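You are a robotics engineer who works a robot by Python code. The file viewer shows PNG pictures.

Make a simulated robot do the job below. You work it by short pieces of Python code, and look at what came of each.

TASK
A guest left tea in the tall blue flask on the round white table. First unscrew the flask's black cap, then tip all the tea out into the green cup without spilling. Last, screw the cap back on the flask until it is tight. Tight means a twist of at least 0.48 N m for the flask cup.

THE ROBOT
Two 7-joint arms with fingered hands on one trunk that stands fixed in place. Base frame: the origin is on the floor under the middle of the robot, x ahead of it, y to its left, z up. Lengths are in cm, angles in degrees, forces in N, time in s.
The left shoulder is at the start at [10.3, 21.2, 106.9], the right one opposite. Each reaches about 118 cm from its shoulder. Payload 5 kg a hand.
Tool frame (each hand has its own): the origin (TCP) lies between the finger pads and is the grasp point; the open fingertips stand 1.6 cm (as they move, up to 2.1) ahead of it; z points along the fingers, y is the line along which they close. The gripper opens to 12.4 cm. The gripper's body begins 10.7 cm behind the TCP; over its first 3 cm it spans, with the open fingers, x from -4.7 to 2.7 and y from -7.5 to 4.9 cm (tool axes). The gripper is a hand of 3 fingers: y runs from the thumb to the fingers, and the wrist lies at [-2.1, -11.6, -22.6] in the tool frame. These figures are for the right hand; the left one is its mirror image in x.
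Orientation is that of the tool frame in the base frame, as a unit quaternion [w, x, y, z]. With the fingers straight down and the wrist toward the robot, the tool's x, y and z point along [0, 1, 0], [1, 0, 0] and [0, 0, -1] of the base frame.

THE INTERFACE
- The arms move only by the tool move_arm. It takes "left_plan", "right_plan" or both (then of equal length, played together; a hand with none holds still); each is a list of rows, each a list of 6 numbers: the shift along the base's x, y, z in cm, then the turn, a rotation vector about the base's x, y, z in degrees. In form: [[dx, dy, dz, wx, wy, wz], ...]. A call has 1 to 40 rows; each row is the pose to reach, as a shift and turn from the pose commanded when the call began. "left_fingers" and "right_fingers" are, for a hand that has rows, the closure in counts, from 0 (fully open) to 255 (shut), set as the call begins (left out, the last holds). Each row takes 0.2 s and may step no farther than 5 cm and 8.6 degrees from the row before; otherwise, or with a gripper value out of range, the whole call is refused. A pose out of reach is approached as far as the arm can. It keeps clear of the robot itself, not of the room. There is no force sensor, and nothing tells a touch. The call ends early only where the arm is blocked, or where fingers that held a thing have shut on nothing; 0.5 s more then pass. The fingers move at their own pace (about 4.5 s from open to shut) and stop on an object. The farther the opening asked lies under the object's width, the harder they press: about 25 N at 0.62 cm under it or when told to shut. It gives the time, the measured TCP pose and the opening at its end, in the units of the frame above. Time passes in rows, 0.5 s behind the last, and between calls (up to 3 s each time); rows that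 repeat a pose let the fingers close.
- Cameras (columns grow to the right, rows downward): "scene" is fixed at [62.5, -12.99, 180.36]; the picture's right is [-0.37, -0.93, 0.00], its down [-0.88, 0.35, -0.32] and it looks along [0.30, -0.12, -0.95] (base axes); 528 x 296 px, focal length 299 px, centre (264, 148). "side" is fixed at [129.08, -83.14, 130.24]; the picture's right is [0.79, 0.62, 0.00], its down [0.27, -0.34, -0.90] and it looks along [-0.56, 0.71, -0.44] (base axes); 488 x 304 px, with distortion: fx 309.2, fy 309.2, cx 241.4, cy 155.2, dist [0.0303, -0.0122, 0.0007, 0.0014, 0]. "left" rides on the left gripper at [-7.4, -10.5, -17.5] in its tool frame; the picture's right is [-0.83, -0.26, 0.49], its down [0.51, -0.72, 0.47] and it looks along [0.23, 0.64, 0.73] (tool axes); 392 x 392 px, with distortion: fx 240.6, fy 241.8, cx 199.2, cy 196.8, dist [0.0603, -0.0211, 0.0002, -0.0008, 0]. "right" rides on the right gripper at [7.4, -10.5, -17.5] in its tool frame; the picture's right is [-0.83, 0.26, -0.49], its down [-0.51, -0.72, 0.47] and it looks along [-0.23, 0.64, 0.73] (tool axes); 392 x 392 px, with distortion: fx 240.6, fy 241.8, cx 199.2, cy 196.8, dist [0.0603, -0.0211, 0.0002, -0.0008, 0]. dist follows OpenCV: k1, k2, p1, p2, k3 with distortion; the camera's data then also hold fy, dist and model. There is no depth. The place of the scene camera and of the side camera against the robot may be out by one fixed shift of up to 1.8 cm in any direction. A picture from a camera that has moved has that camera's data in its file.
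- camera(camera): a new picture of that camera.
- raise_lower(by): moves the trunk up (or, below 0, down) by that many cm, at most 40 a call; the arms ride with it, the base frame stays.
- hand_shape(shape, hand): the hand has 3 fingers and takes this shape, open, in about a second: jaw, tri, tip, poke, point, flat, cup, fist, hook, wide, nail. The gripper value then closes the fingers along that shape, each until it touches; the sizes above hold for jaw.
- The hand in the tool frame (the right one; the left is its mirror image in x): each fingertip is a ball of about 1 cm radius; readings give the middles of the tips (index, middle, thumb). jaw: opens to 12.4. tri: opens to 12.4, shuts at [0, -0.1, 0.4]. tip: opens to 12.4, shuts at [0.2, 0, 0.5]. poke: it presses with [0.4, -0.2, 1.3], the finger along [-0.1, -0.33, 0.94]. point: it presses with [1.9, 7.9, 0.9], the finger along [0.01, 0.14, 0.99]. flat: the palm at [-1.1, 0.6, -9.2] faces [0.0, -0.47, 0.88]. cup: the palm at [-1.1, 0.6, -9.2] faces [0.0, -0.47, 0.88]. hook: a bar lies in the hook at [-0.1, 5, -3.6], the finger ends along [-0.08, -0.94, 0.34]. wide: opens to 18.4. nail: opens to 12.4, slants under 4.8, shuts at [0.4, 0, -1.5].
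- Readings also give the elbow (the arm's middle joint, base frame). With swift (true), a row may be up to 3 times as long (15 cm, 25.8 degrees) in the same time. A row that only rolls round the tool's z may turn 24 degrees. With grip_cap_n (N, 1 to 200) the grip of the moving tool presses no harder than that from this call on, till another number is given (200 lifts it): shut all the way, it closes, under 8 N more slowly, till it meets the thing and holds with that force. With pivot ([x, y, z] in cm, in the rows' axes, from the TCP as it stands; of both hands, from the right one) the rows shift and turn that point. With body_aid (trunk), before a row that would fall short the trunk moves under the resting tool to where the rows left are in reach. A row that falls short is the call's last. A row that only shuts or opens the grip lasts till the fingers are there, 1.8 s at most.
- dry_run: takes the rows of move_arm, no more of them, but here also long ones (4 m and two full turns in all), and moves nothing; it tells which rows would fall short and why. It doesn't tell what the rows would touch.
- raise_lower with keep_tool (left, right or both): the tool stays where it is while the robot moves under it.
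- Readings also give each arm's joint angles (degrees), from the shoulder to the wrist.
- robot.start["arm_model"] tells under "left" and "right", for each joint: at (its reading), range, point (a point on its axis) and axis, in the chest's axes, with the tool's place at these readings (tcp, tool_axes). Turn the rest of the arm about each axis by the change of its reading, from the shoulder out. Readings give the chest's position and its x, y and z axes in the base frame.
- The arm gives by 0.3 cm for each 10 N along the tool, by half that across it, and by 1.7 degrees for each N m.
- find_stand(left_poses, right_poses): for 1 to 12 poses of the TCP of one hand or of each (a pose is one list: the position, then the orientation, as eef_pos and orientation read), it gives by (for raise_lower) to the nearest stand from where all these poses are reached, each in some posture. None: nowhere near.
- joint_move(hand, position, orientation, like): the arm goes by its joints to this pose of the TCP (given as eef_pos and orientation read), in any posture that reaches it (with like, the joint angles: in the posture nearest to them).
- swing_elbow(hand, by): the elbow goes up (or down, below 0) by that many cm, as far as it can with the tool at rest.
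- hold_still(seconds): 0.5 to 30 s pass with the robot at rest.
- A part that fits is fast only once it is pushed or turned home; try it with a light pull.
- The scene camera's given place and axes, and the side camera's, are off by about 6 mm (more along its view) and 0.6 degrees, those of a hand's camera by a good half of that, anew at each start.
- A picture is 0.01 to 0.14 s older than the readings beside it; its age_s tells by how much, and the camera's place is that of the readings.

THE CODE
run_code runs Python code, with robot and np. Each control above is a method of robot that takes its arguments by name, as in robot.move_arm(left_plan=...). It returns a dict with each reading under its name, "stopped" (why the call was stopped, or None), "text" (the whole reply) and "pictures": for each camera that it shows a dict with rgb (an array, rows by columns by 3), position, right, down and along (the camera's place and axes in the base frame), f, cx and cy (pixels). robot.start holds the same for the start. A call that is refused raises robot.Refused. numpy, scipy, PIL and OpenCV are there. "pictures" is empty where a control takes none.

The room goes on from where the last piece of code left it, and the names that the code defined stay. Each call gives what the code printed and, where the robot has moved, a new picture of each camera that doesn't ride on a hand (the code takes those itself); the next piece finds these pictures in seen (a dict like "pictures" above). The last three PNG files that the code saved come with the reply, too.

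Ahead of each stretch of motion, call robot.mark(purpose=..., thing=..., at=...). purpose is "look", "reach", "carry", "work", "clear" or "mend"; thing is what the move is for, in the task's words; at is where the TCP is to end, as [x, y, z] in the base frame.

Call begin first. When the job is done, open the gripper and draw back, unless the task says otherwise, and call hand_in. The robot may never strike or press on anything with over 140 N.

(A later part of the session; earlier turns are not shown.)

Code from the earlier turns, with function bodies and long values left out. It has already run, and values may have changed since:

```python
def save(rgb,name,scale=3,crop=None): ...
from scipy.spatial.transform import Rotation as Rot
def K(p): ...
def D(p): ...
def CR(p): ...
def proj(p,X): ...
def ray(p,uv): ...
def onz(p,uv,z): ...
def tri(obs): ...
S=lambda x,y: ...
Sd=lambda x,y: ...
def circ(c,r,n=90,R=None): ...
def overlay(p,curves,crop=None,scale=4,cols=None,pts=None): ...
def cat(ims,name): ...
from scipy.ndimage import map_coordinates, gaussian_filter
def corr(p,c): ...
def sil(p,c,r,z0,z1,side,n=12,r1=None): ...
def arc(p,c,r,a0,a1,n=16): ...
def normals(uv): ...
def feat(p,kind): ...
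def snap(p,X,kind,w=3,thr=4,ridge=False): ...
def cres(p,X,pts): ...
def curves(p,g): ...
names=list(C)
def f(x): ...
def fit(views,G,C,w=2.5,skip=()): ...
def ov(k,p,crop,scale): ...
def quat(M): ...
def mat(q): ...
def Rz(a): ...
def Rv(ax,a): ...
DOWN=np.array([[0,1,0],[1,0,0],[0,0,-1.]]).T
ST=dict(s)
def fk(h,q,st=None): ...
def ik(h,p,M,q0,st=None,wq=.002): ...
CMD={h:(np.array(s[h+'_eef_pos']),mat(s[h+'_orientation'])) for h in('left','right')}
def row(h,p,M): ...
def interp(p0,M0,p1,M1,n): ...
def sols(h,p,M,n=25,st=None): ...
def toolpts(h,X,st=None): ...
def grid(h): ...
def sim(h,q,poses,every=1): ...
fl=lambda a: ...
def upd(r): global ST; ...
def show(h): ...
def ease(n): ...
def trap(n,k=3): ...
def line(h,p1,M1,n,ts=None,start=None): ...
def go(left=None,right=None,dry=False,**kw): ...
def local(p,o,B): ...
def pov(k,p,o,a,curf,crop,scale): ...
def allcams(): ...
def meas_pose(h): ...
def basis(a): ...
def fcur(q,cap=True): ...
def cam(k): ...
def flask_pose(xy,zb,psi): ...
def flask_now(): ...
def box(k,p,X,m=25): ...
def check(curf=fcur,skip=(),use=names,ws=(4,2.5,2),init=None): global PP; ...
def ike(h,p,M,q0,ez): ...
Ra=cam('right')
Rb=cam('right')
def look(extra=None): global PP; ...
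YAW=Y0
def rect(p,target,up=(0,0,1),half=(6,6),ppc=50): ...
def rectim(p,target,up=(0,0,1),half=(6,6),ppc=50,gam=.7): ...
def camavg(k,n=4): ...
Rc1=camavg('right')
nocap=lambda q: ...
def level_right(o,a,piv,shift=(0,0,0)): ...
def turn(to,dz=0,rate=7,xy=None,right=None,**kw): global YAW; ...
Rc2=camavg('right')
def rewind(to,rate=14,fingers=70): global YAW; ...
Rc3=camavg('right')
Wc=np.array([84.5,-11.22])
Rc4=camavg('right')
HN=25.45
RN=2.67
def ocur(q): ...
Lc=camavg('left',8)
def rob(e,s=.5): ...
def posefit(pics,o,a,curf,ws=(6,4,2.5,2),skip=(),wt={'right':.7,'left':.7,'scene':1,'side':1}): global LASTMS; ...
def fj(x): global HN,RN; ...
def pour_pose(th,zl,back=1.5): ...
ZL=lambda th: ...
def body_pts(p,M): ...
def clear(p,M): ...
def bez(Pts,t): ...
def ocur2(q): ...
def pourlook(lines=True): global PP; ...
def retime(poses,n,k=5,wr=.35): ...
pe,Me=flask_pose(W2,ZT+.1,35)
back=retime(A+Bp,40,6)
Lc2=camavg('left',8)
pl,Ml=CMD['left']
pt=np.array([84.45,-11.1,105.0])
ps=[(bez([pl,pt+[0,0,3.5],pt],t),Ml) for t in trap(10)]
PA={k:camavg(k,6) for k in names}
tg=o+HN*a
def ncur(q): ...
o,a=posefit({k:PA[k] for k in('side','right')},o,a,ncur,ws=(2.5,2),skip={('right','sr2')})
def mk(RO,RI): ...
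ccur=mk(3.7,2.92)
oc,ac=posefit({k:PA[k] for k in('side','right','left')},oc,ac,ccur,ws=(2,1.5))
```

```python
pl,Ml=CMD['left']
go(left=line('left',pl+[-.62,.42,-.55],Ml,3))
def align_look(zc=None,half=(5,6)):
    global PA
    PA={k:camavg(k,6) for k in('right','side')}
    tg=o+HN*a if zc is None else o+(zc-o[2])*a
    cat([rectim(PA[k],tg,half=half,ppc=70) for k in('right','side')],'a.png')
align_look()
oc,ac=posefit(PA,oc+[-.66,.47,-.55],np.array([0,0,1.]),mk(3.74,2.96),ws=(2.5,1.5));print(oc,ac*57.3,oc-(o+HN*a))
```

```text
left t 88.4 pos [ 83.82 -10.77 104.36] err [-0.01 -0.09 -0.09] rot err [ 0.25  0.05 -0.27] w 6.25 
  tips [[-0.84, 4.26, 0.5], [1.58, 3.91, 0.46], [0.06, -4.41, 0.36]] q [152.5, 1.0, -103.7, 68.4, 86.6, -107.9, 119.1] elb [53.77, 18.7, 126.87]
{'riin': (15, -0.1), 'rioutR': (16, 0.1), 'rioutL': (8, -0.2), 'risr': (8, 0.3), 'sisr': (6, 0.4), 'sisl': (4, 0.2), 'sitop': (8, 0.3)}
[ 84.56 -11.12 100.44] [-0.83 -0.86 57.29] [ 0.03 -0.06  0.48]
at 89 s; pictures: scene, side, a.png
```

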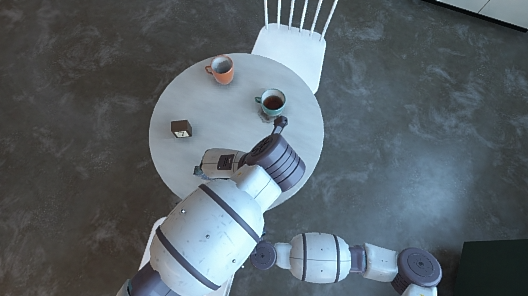

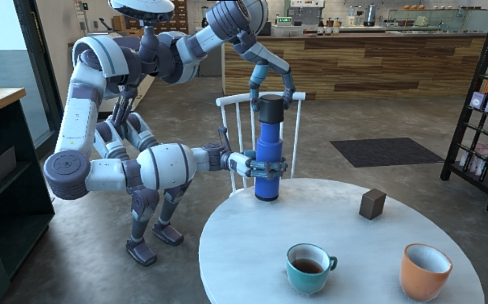

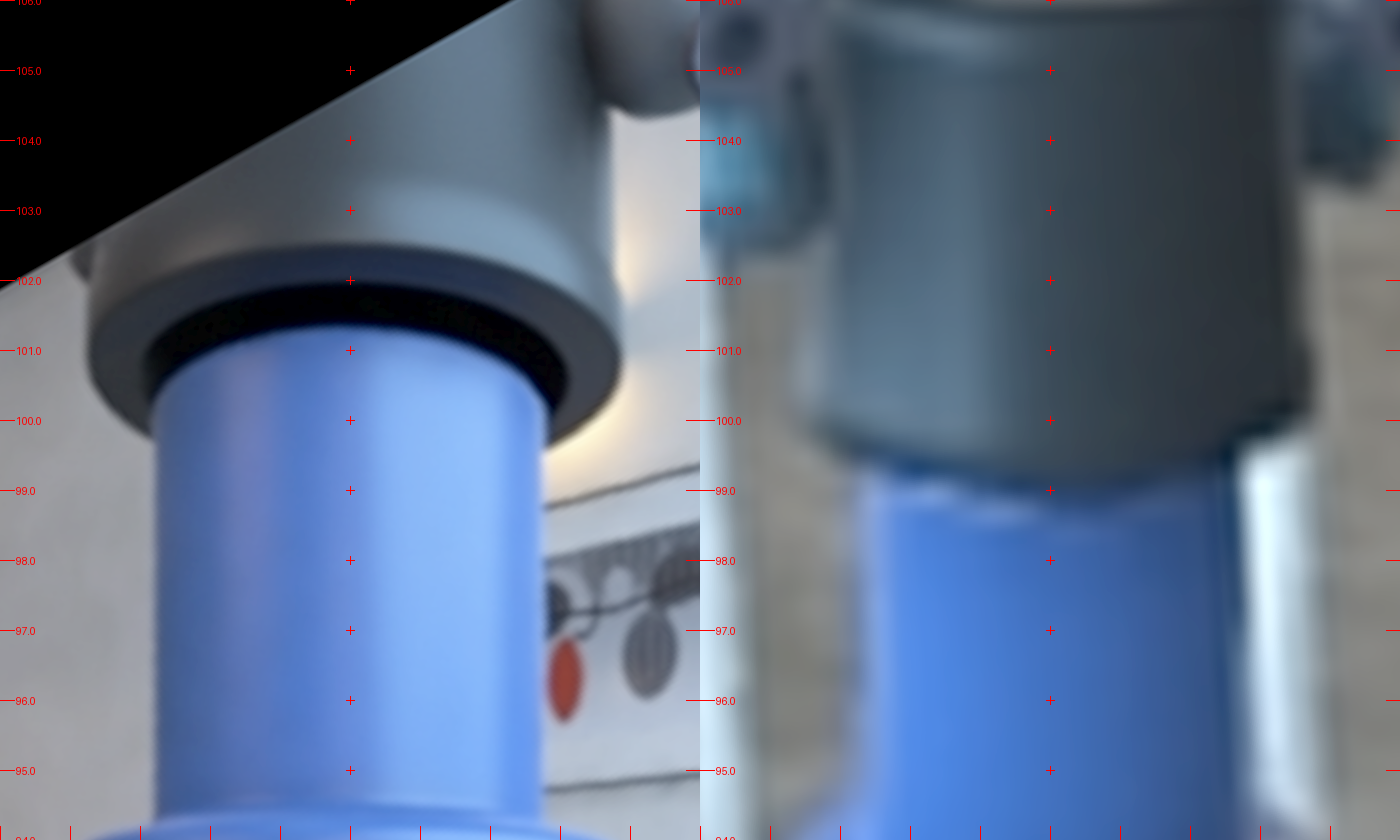

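```python
pl,Ml=CMD['left']
dz=98.8-pl[2]
ts=np.cumsum([.15,.2,.2,.25,.3,.4,.5,.55,.55,.55,.5,.45,.35,.3,.2,.12,.08]);ts/=ts[-1]
robot.mark(purpose='carry',thing="flask's black cap",at=fl(pl+[0,0,dz]))
go(left=line('left',pl+[0,.02,dz],Ml,len(ts),ts=ts));show('right')
align_look(96.)
Rs0=PA['right']
cat([rectim(p,[*Wc,94.],half=(5,3),ppc=75) for p in(Rc3,Rs0)],'c.png')
```

```text
left t 92.9 pos [ 83.73 -10.64  98.89] err [-0.1   0.02  0.09] rot err [-0.19  0.17 -0.27] w 6.26 
  tips [[-0.84, 4.19, 0.54], [1.49, 3.9, 0.48], [0.06, -4.41, 0.36]] q [149.4, 1.8, -105.2, 71.6, 85.4, -105.5, 122.5] elb [54.73, 19.21, 124.21]
right t 92.9 pos [87.16 -8.14 86.46] err [0.11 0.13 0.02] rot err [ 0.03 -0.11 -0.26] w 4.2 
  tips [[0.72, 3.92, 0.52], [-1.44, 1.76, 0.27], [-0.03, -2.4, 0.1]] q [89.6, 41.7, -75.0, 110.6, 145.0, 67.7, 2.1] elb [40.8, -50.25, 84.59]
at 94 s; pictures: scene, side, a.png, c.png
```

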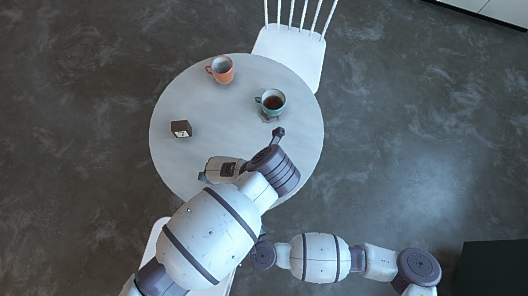

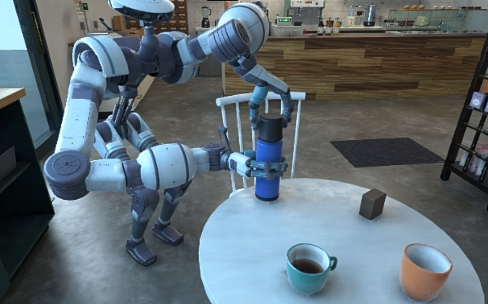

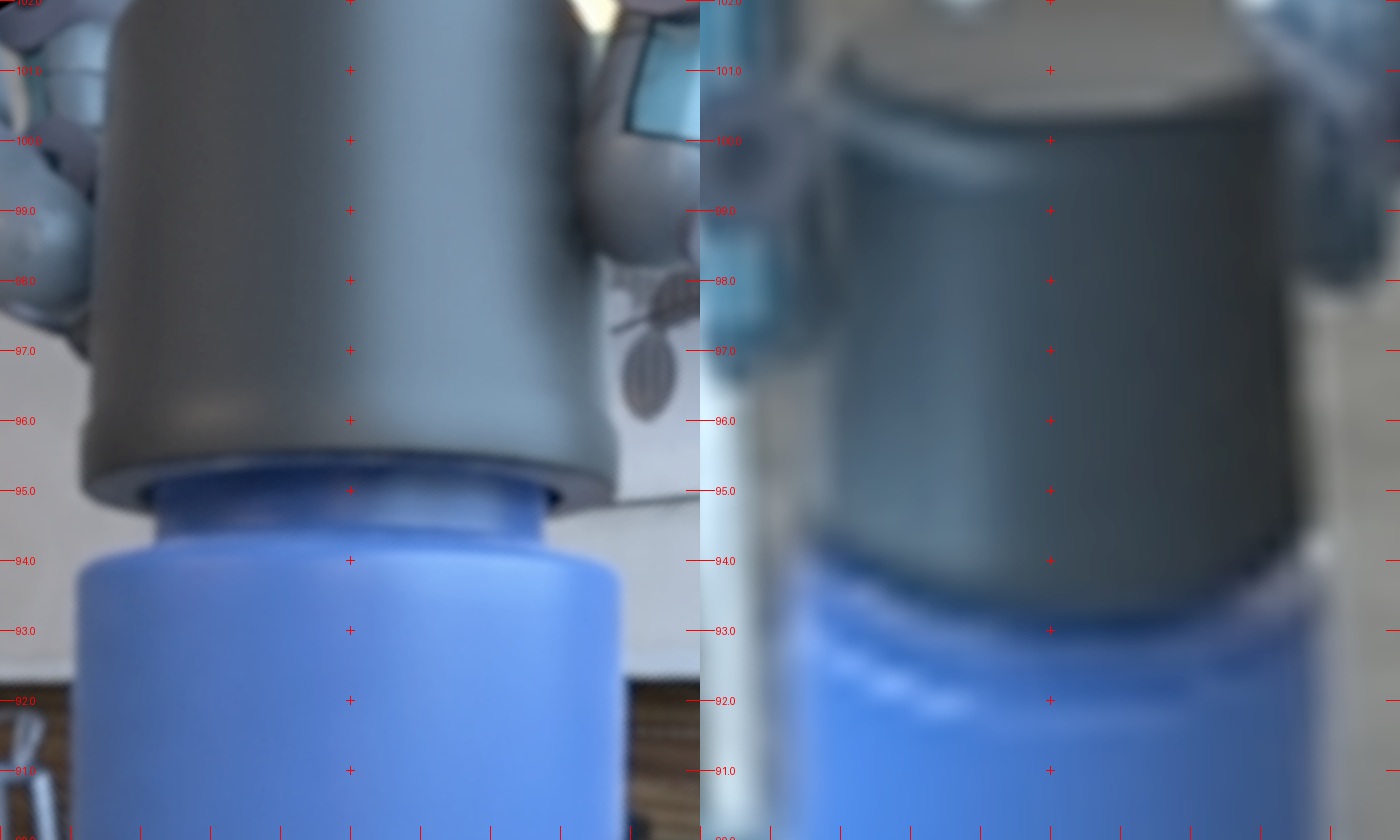

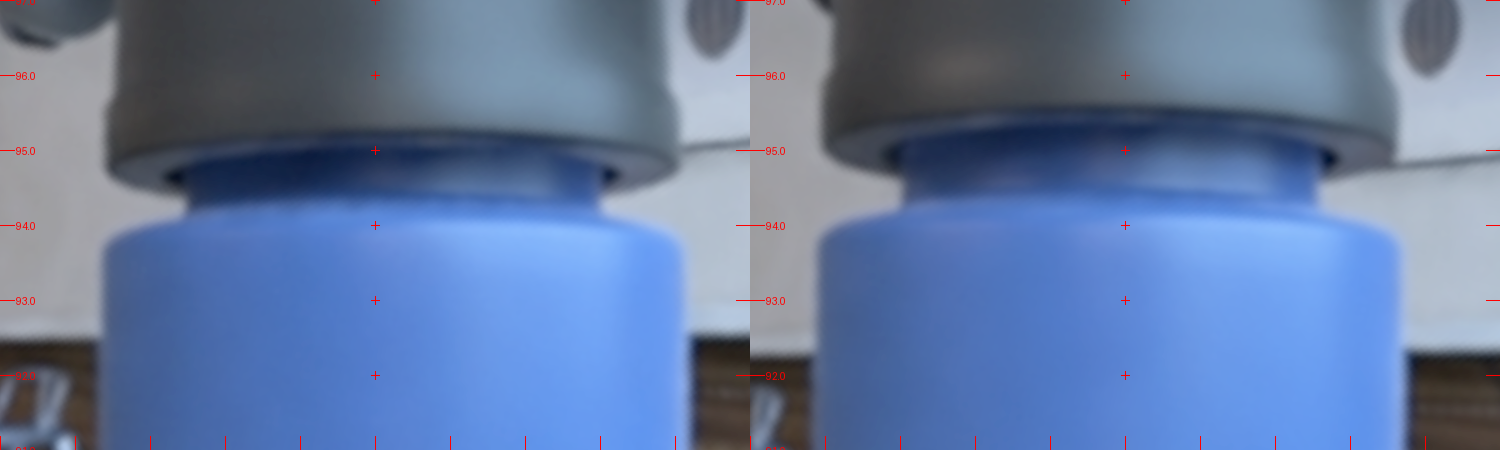

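```python
CEN=np.array([84.15,-10.82]); E60=CMD['left'][0][:2]-CEN
def cap_pose(yaw,z): return np.r_[CEN+Rz(yaw-60)[:2,:2]@E60,z],Rz(yaw)@DOWN
def screw(to,z1,rate=7,lead=0,pre=0,**kw):
    global YAW
    n=int(np.ceil(abs(to-YAW)/rate))+3; z0=CMD['left'][0][2]
    ps=[CMD['left']]*pre+[cap_pose(YAW+(to-YAW)*t,z0-lead*min(1,(i+1)/2)+(z1-z0+lead)*t) for i,t in enumerate(trap(n))]
    rows=[row('left',*q) for q in ps]
    for i,t in enumerate(trap(n)): rows[pre+i][3:]=[0.,0.,float((to-YAW)*t)]
    r=upd(robot.move_arm(left_plan=rows,**kw)); YAW=to; CMD['left']=ps[-1]; show('left');show('right')
    if r.get('stopped'): raise RuntimeError(r['stopped'])
robot.mark(purpose='work',thing="flask's black cap",at=fl(cap_pose(-120,98.4)[0]))
screw(-120,98.4,lead=.2)
Rs1=camavg('right');look()
cat([rectim(p,[*Wc,94.],half=(5,3),ppc=75) for p in(Rc3,Rs1)],'c.png')
```

```text
left t 99.8 pos [ 84.58 -11.05  98.58] err [ 0.11 -0.07  0.18] rot err [-0.09 -0.33  0.2 ] w 6.24 
  tips [[-0.84, 4.19, 0.54], [1.62, 3.84, 0.33], [0.14, -4.38, 0.43]] q [131.4, 8.1, -77.0, 50.9, 120.5, -93.0, -72.1] elb [57.91, 24.51, 111.46]
right t 99.8 pos [87.12 -8.3  86.36] err [ 0.07 -0.03 -0.08] rot err [-0.08  0.2   0.09] w 4.2 
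  tips [[0.72, 3.92, 0.52], [-1.44, 1.76, 0.27], [-0.03, -2.4, 0.1]] q [89.6, 41.8, -74.9, 110.6, 145.2, 67.3, 1.9] elb [40.87, -50.49, 84.39]
at 100 s; pictures: scene, side, b.png, a.png, c.png
```

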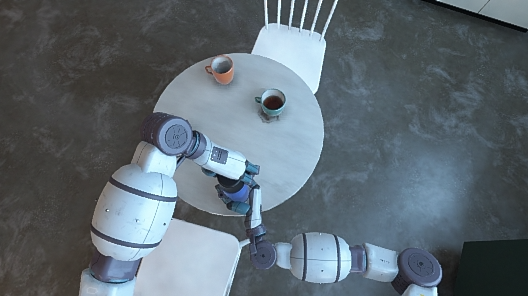

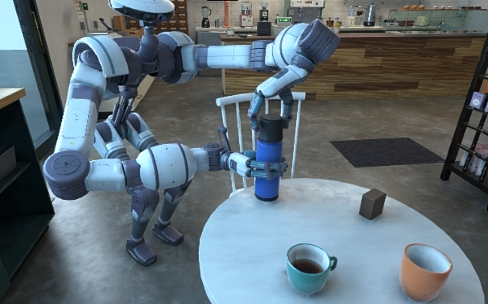

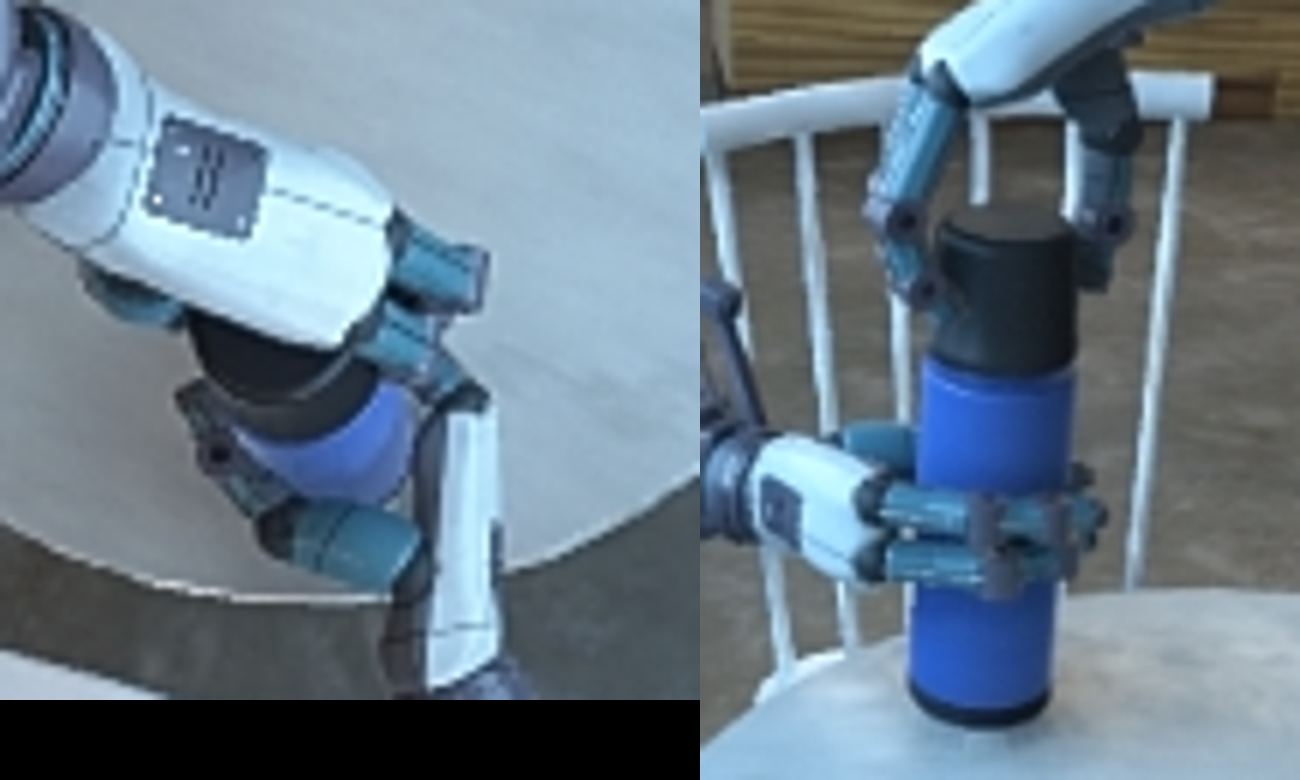

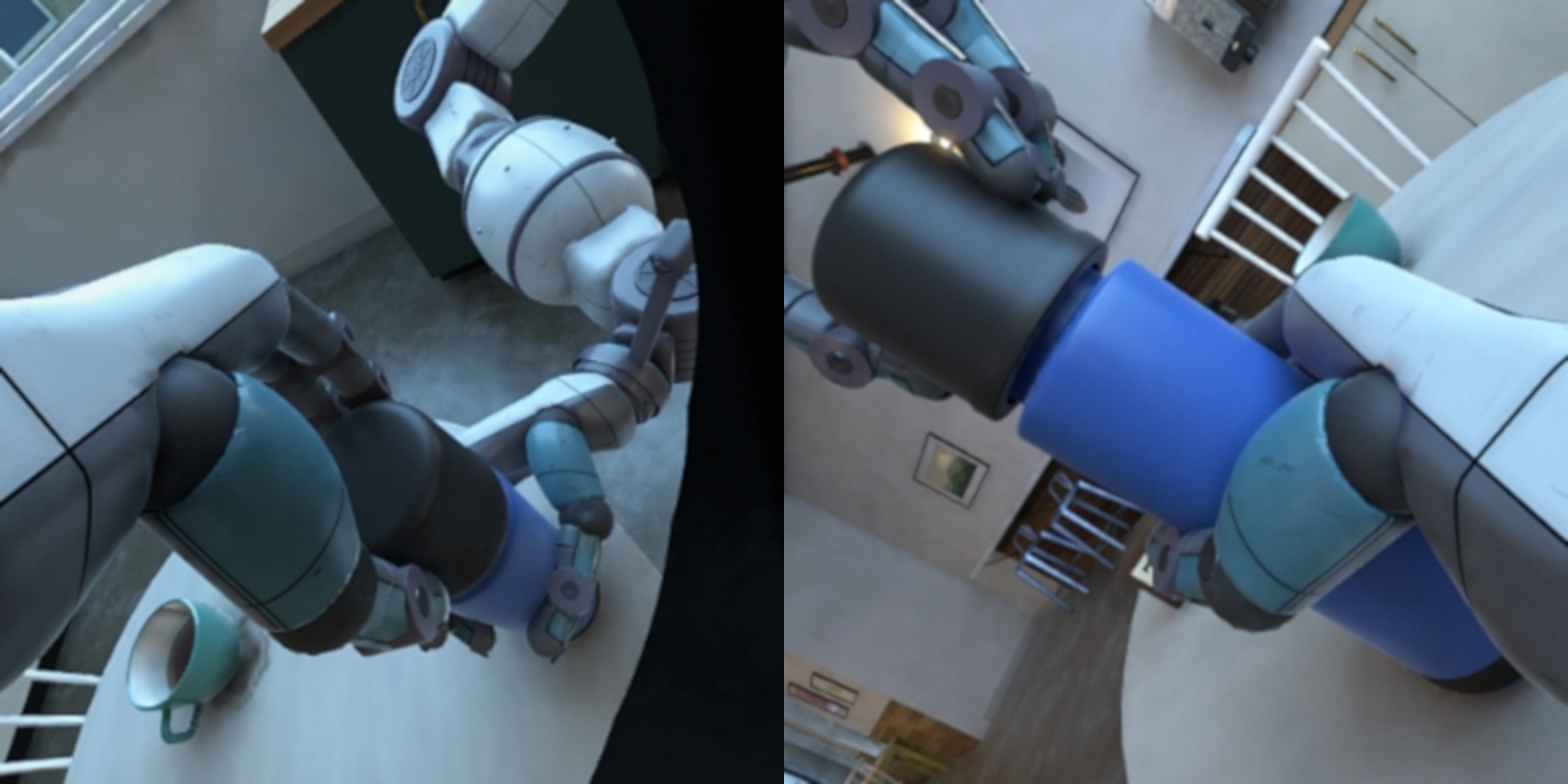

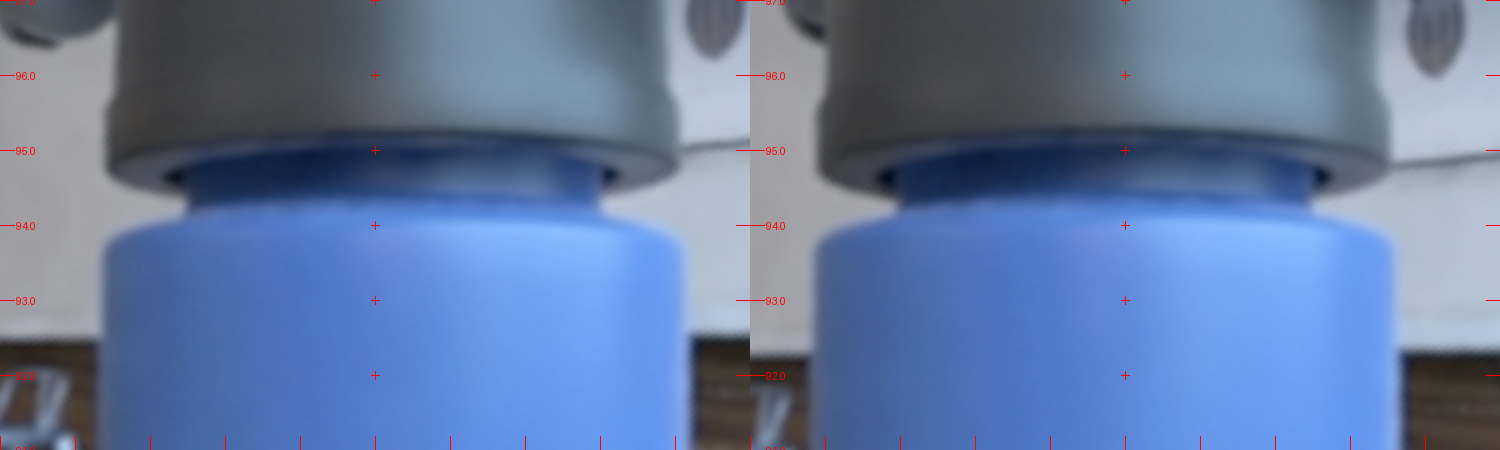

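```python
def gap(p,xy=None):
    ppc=100; im=rect(p,[*(Wc if xy is None else xy),94.5],half=(5,2.5),ppc=ppc).astype(float); zs=97-np.arange(im.shape[0])/ppc
    bl=im[...,2]-(im[...,0]+im[...,1])/2; g=im.mean(2)
    prof=gaussian_filter(bl[350:390].mean(0),5,order=1); xl,xr=prof[:250].argmax(),750+prof[750:].argmin(); xc=(xl+xr)/2; s_=(xr-xl)/7.76
    sh=[];far=[]
    for sg in(-1,1):
        x=int(xc+sg*3.35*s_); b=gaussian_filter(bl[:,x-8:x+8].mean(1),4,order=1); i=240+b[240:360].argmax(); sh.append(zs[i])
        r_=gaussian_filter(im[:,x-8:x+8,0].mean(1),4,order=1); j=100+r_[100:i-5].argmax(); far.append(zs[j])
    x=int(xc); r_=gaussian_filter(im[:,x-40:x+40,0].mean(1),4,order=1); zn=zs[50+r_[50:260].argmin()]
    zf=np.mean(far); zr=zf+(zn-zf)*.24
    return round(float(zr-np.mean(sh)),3),round(float(zf-np.mean(sh)),3)
robot.mark(purpose='reach',thing="flask's black cap",at=fl(cap_pose(78,98.4)[0]))
screw(78,98.4,rate=8.4,pre=1,left_fingers=70)
Rs2=camavg('right')
for n_,p in(('tight',Ra),('tight',Rb),('65',Rc1),('200',Rc2),('200 free',Rc3),('off',Rc4),('set',Rs0),('s1',Rs1),('s1 free',Rs2)): print(n_,gap(p))
look()
```

```text
left t 107.4 pos [ 83.85 -10.81  98.25] err [ 0.05 -0.04 -0.15] rot err [-0.23  0.02 -0.29] w 9.09 
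  tips [[-0.87, 5.49, 0.48], [1.47, 5.51, 0.51], [0.12, -5.59, 0.46]] q [146.8, -2.3, -104.3, 62.6, 89.2, -113.8, 134.8] elb [55.42, 15.7, 122.12]
right t 107.4 pos [87.1  -8.29 86.38] err [ 0.05 -0.02 -0.06] rot err [-0.04  0.3   0.35] w 4.16 
  tips [[0.72, 3.92, 0.52], [-1.47, 1.8, 0.31], [0.16, -2.42, 0.13]] q [89.9, 41.9, -75.3, 110.7, 145.5, 67.3, 2.1] elb [41.26, -50.68, 84.94]
tight (0.484, 0.345)
tight (0.488, 0.35)
65 (0.512, 0.33)
200 (0.621, 0.41)
200 free (0.662, 0.465)
off (1.146, 0.895)
set (0.845, 0.625)
s1 (0.625, 0.415)
s1 free (0.629, 0.42)
at 108 s; pictures: scene, side, b.png, a.png
```

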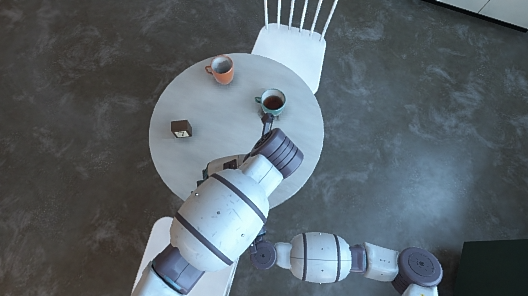

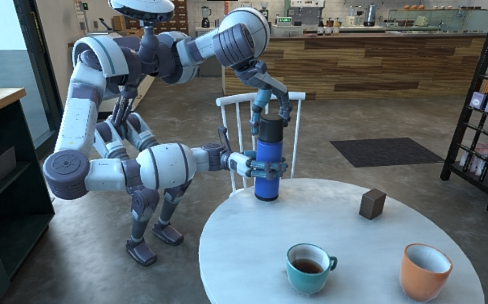

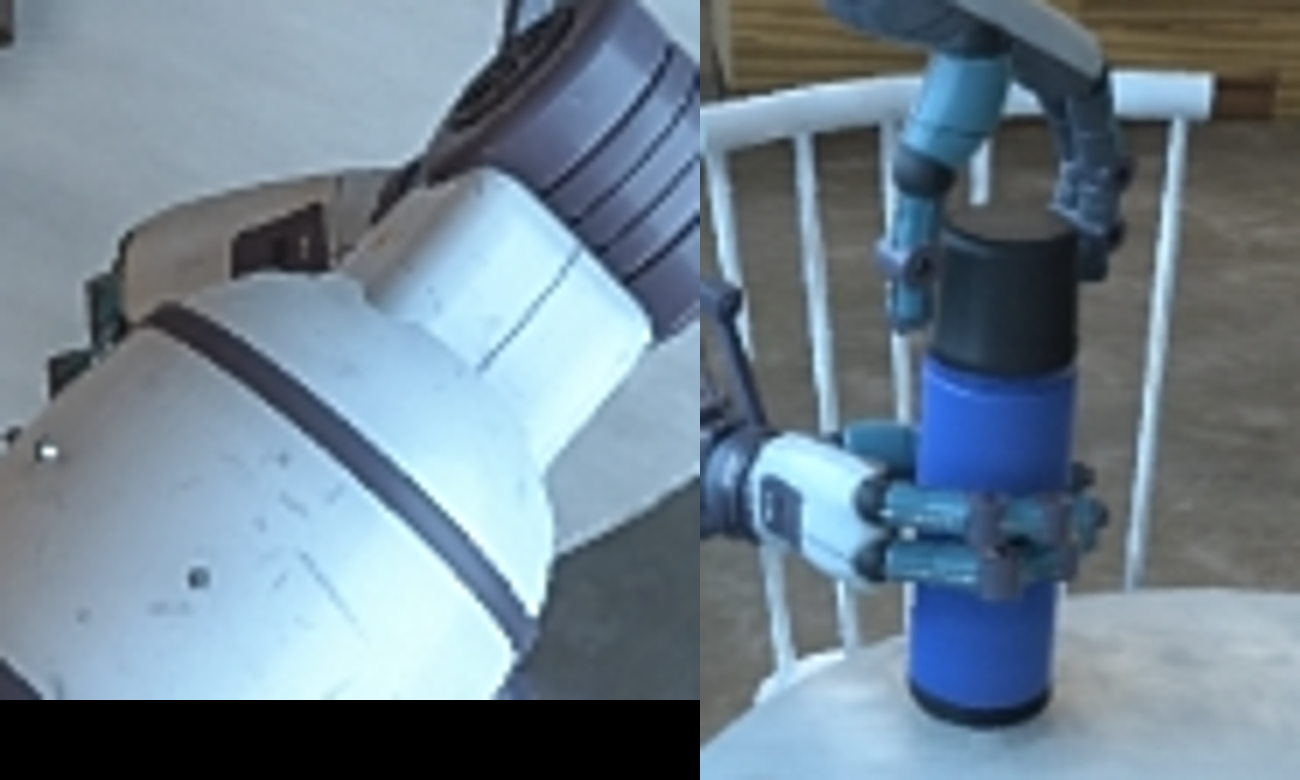

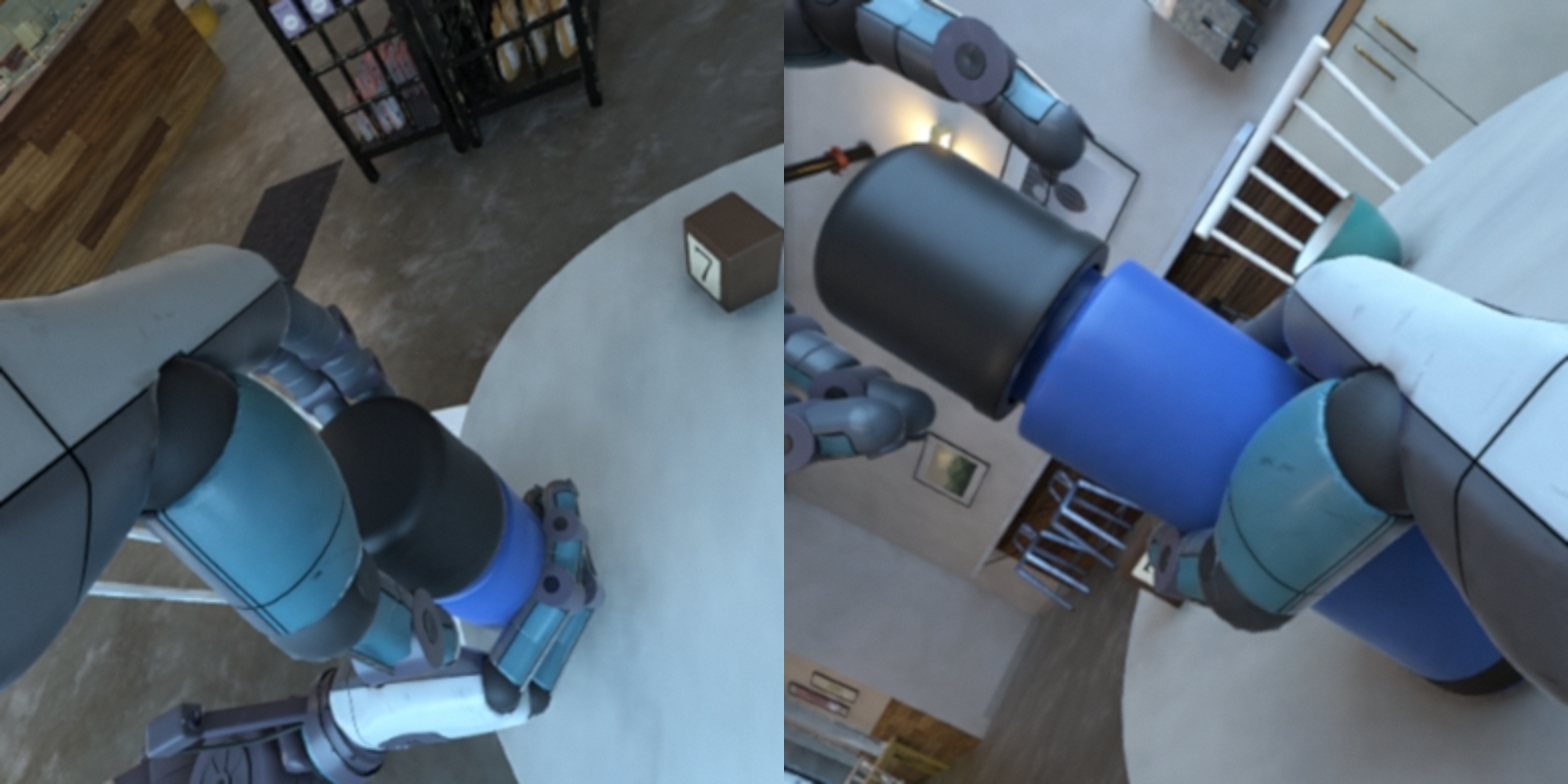

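```python
robot.mark(purpose='work',thing="flask's black cap",at=fl(cap_pose(-55,98.2)[0]))
go(left=[CMD['left']],left_fingers=255);show('right')
screw(-55,98.22,rate=6)
Rs3=camavg('right');print(gap(Rs3));look(Rs2)
```

```text
left t 110.3 pos [ 83.86 -10.77  98.26] err [ 0.06 -0.   -0.14] rot err [-0.34  0.04  0.18] w 6.18 
  tips [[-0.91, 4.28, 0.55], [1.63, 3.84, 0.48], [0.1, -4.28, 0.4]] q [146.8, -2.4, -104.3, 62.4, 89.3, -114.0, 135.0] elb [55.54, 15.83, 122.18]
right t 110.3 pos [87.11 -8.28 86.39] err [ 0.06 -0.01 -0.05] rot err [-0.04  0.3   0.35] w 4.16 
  tips [[0.72, 3.92, 0.52], [-1.58, 1.86, 0.19], [0.05, -2.38, 0.14]] q [89.9, 41.9, -75.3, 110.7, 145.5, 67.3, 2.2] elb [41.26, -50.68, 84.94]
left t 116.6 pos [ 84.47 -10.51  98.22] err [0.04 0.09 0.  ] rot err [0.07 0.14 0.28] w 6.04 
  tips [[-0.85, 4.25, 0.51], [1.63, 3.84, 0.48], [0.09, -4.21, 0.33]] q [136.7, 22.9, -87.3, 83.0, 93.8, -60.7, 6.9] elb [55.45, 36.47, 114.45]
right t 116.6 pos [87.12 -8.02 86.41] err [ 0.07  0.25 -0.03] rot err [ 0.09 -0.09  0.03] w 4.17 
  tips [[0.68, 4.04, 0.53], [-1.58, 1.86, 0.19], [0.05, -2.38, 0.14]] q [89.8, 41.8, -75.2, 110.7, 145.1, 67.6, 2.1] elb [41.17, -50.33, 84.59]
(0.504, 0.305)
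at 117 s; pictures: scene, side, b.png, a.png
```

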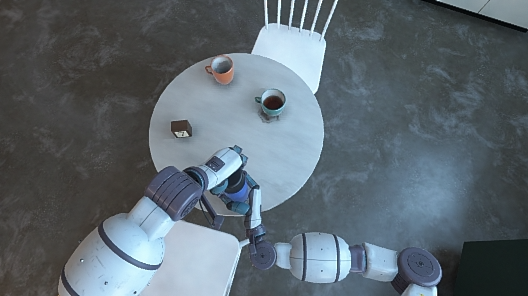

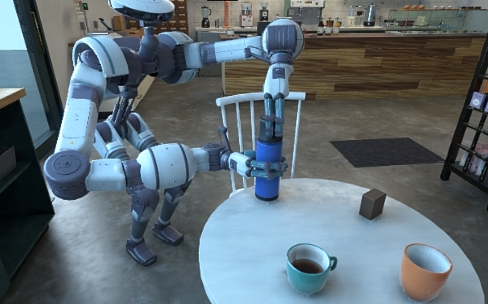

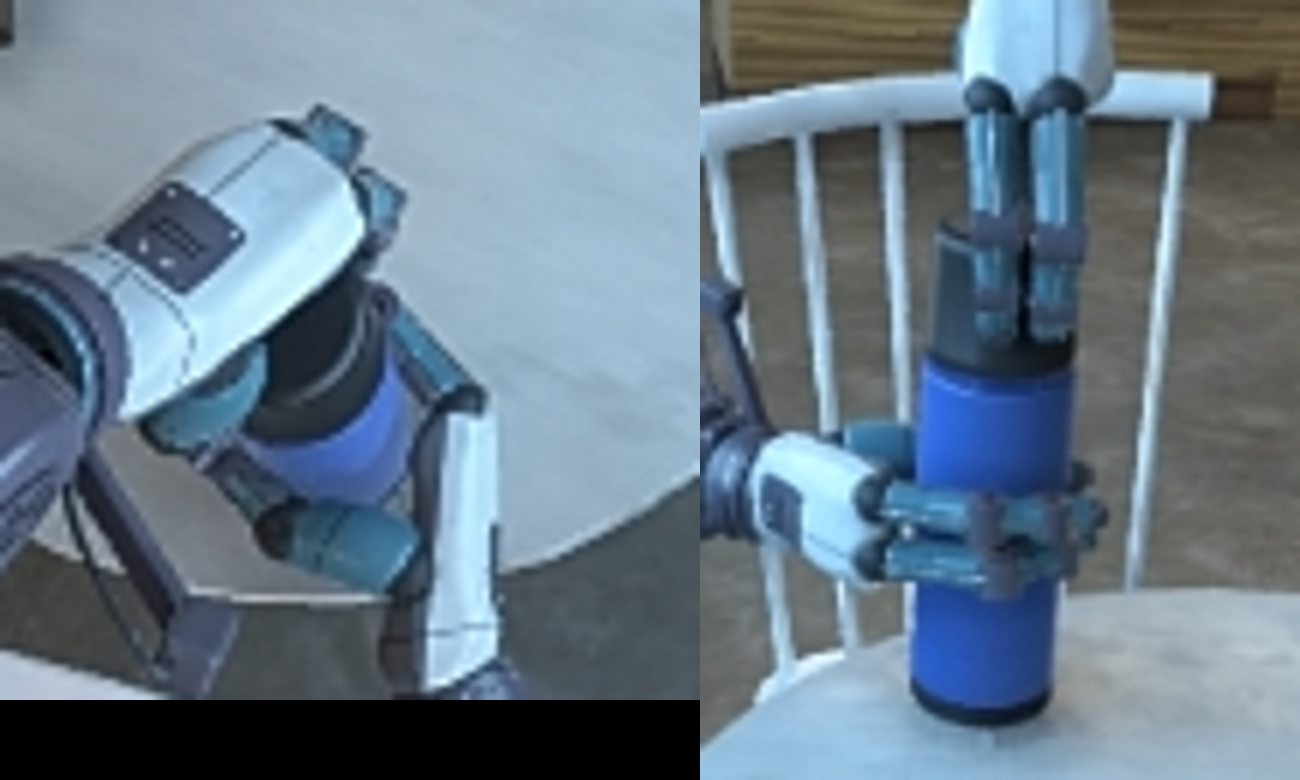

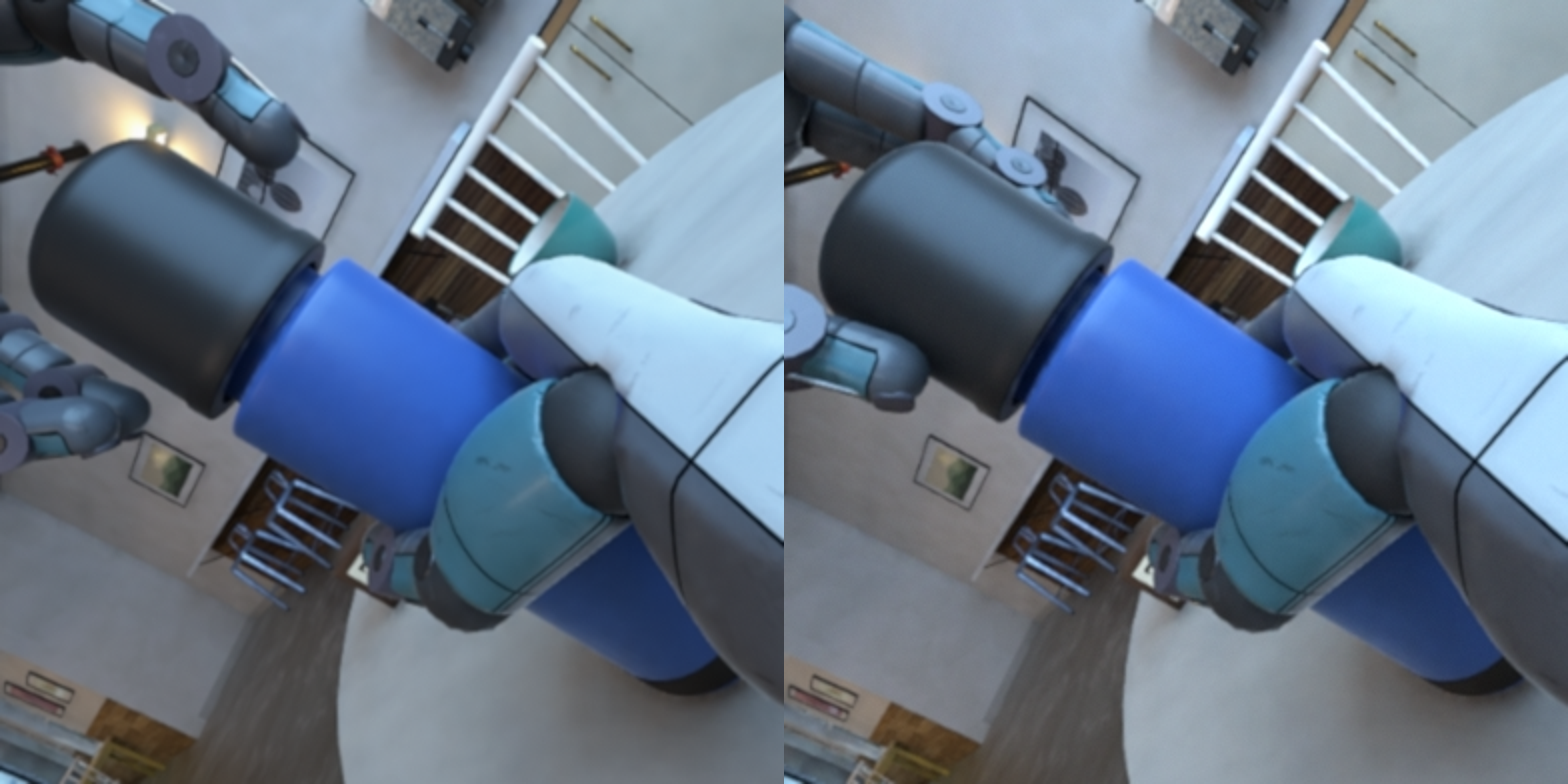

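```python
def rerr(h): return np.degrees(Rot.from_matrix(mat(ST[h+'_orientation'])@CMD[h][1].T).as_rotvec())
robot.mark(purpose='work',thing="flask's black cap",at=fl(cap_pose(-100,98.17)[0]))
for to in(-78,-100):
    screw(to,CMD['left'][0][2]-.025,rate=4)
    Rs4=camavg('right');print(to,'gap',gap(Rs4))
    if rerr('left')[2]>.7: break
look(Rs3)
```

```text
left t 119.3 pos [ 84.57 -10.59  98.1 ] err [ 0.08  0.13 -0.09] rot err [-0.1  -0.13  0.52] w 6.03 
  tips [[-0.85, 4.25, 0.51], [1.62, 3.76, 0.51], [-0.12, -4.3, 0.41]] q [131.7, 20.1, -80.6, 74.2, 106.0, -67.6, -24.3] elb [56.22, 34.26, 111.78]
right t 119.3 pos [87.13 -8.04 86.36] err [ 0.08  0.23 -0.08] rot err [-0.23 -0.11 -0.17] w 4.17 
  tips [[0.68, 4.04, 0.53], [-1.58, 1.86, 0.19], [0.05, -2.38, 0.14]] q [89.6, 41.6, -75.3, 110.4, 144.8, 67.8, 2.2] elb [40.88, -50.2, 84.73]
-78 gap (0.47, 0.28)
left t 121.8 pos [ 84.59 -10.8   98.11] err [ 0.08  0.06 -0.06] rot err [-0.12 -0.1   1.05] w 6.03 
  tips [[-0.73, 4.24, 0.54], [1.63, 3.67, 0.55], [-0.23, -4.28, 0.32]] q [129.9, 14.8, -76.5, 63.5, 114.2, -79.6, -49.5] elb [57.32, 29.8, 110.02]
right t 121.8 pos [87.1  -8.16 86.28] err [ 0.05  0.11 -0.16] rot err [-0.01 -0.15 -1.16] w 4.12 
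  tips [[0.84, 3.99, 0.51], [-1.45, 1.8, 0.34], [0.05, -2.38, 0.14]] q [89.6, 41.3, -75.1, 110.5, 145.0, 69.0, 1.8] elb [41.27, -50.02, 84.37]
-100 gap (0.475, 0.295)
at 122 s; pictures: scene, side, b.png, a.png
```

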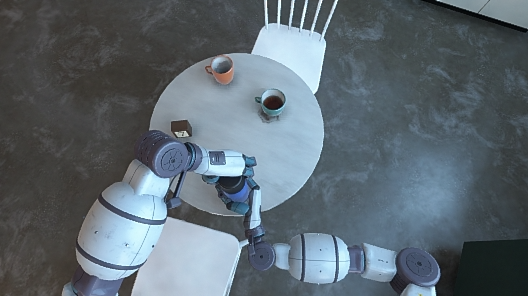

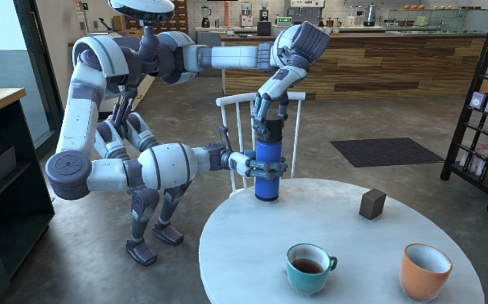

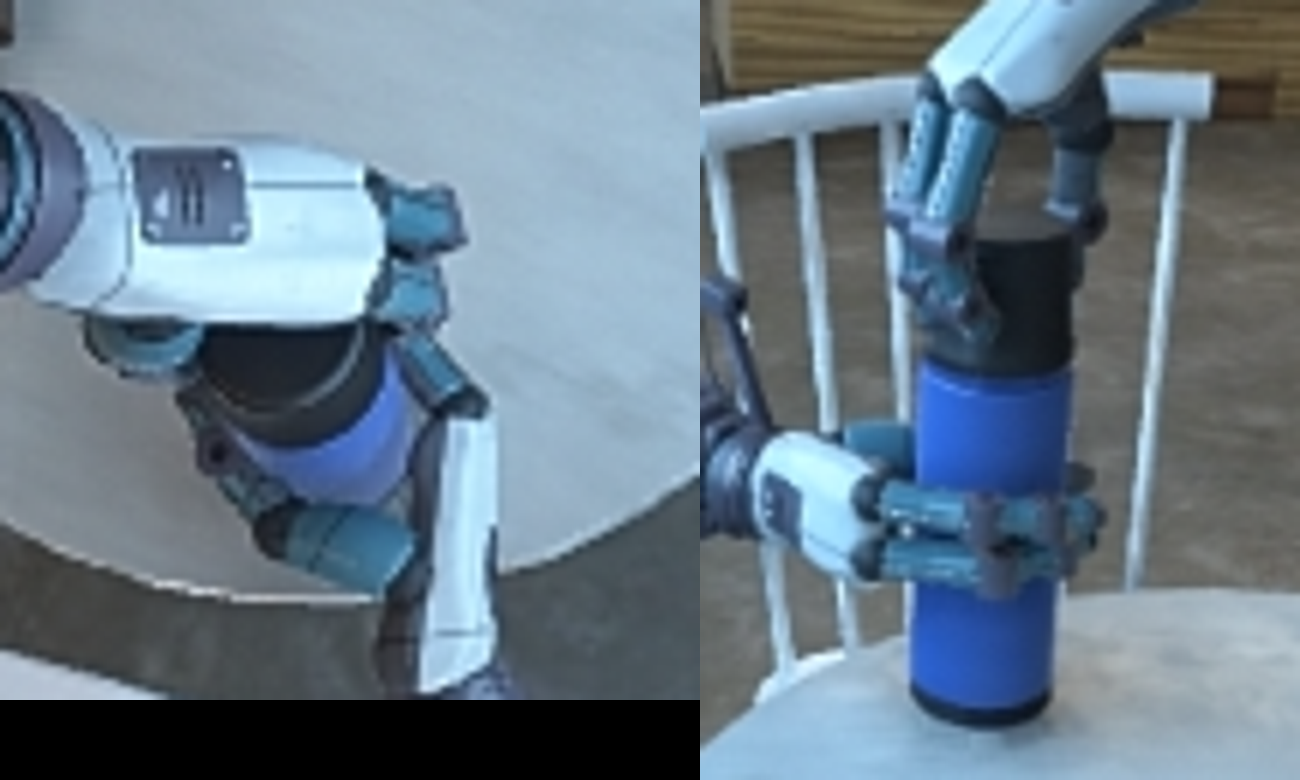

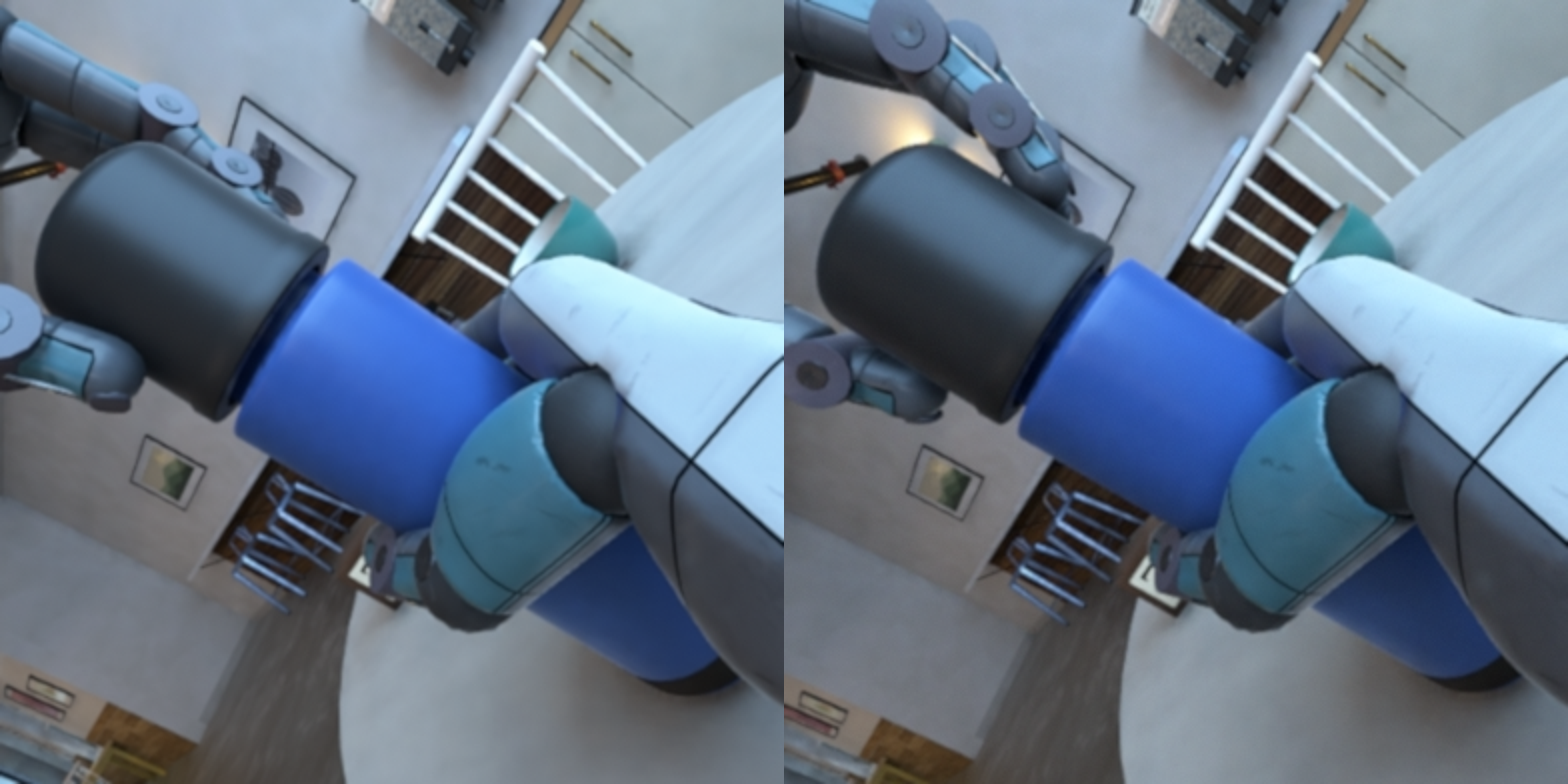

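```python
robot.mark(purpose='work',thing="flask's black cap",at=fl(cap_pose(-112,98.16)[0]))
screw(-112,CMD['left'][0][2]-.01,rate=3)
Rs5=camavg('right');print(gap(Rs5));look(Rs4)
```

```text
left t 124.0 pos [ 84.53 -10.94  98.1 ] err [ 0.04 -0.01 -0.06] rot err [-0.22  0.04  1.85] w 6.09 
  tips [[-0.73, 4.24, 0.54], [1.57, 3.78, 0.55], [-0.12, -4.34, 0.38]] q [130.0, 11.4, -75.7, 56.9, 117.5, -86.9, -61.6] elb [57.52, 27.02, 110.54]
right t 124.0 pos [87.11 -8.14 86.28] err [ 0.06  0.13 -0.16] rot err [-0.08 -0.1  -1.78] w 4.13 
  tips [[0.82, 4.0, 0.53], [-1.44, 1.69, 0.21], [-0.01, -2.36, 0.17]] q [89.5, 41.0, -75.0, 110.5, 144.9, 69.7, 1.5] elb [41.88, -49.85, 84.08]
(0.424, 0.225)
at 125 s; pictures: scene, side, b.png, a.png
```

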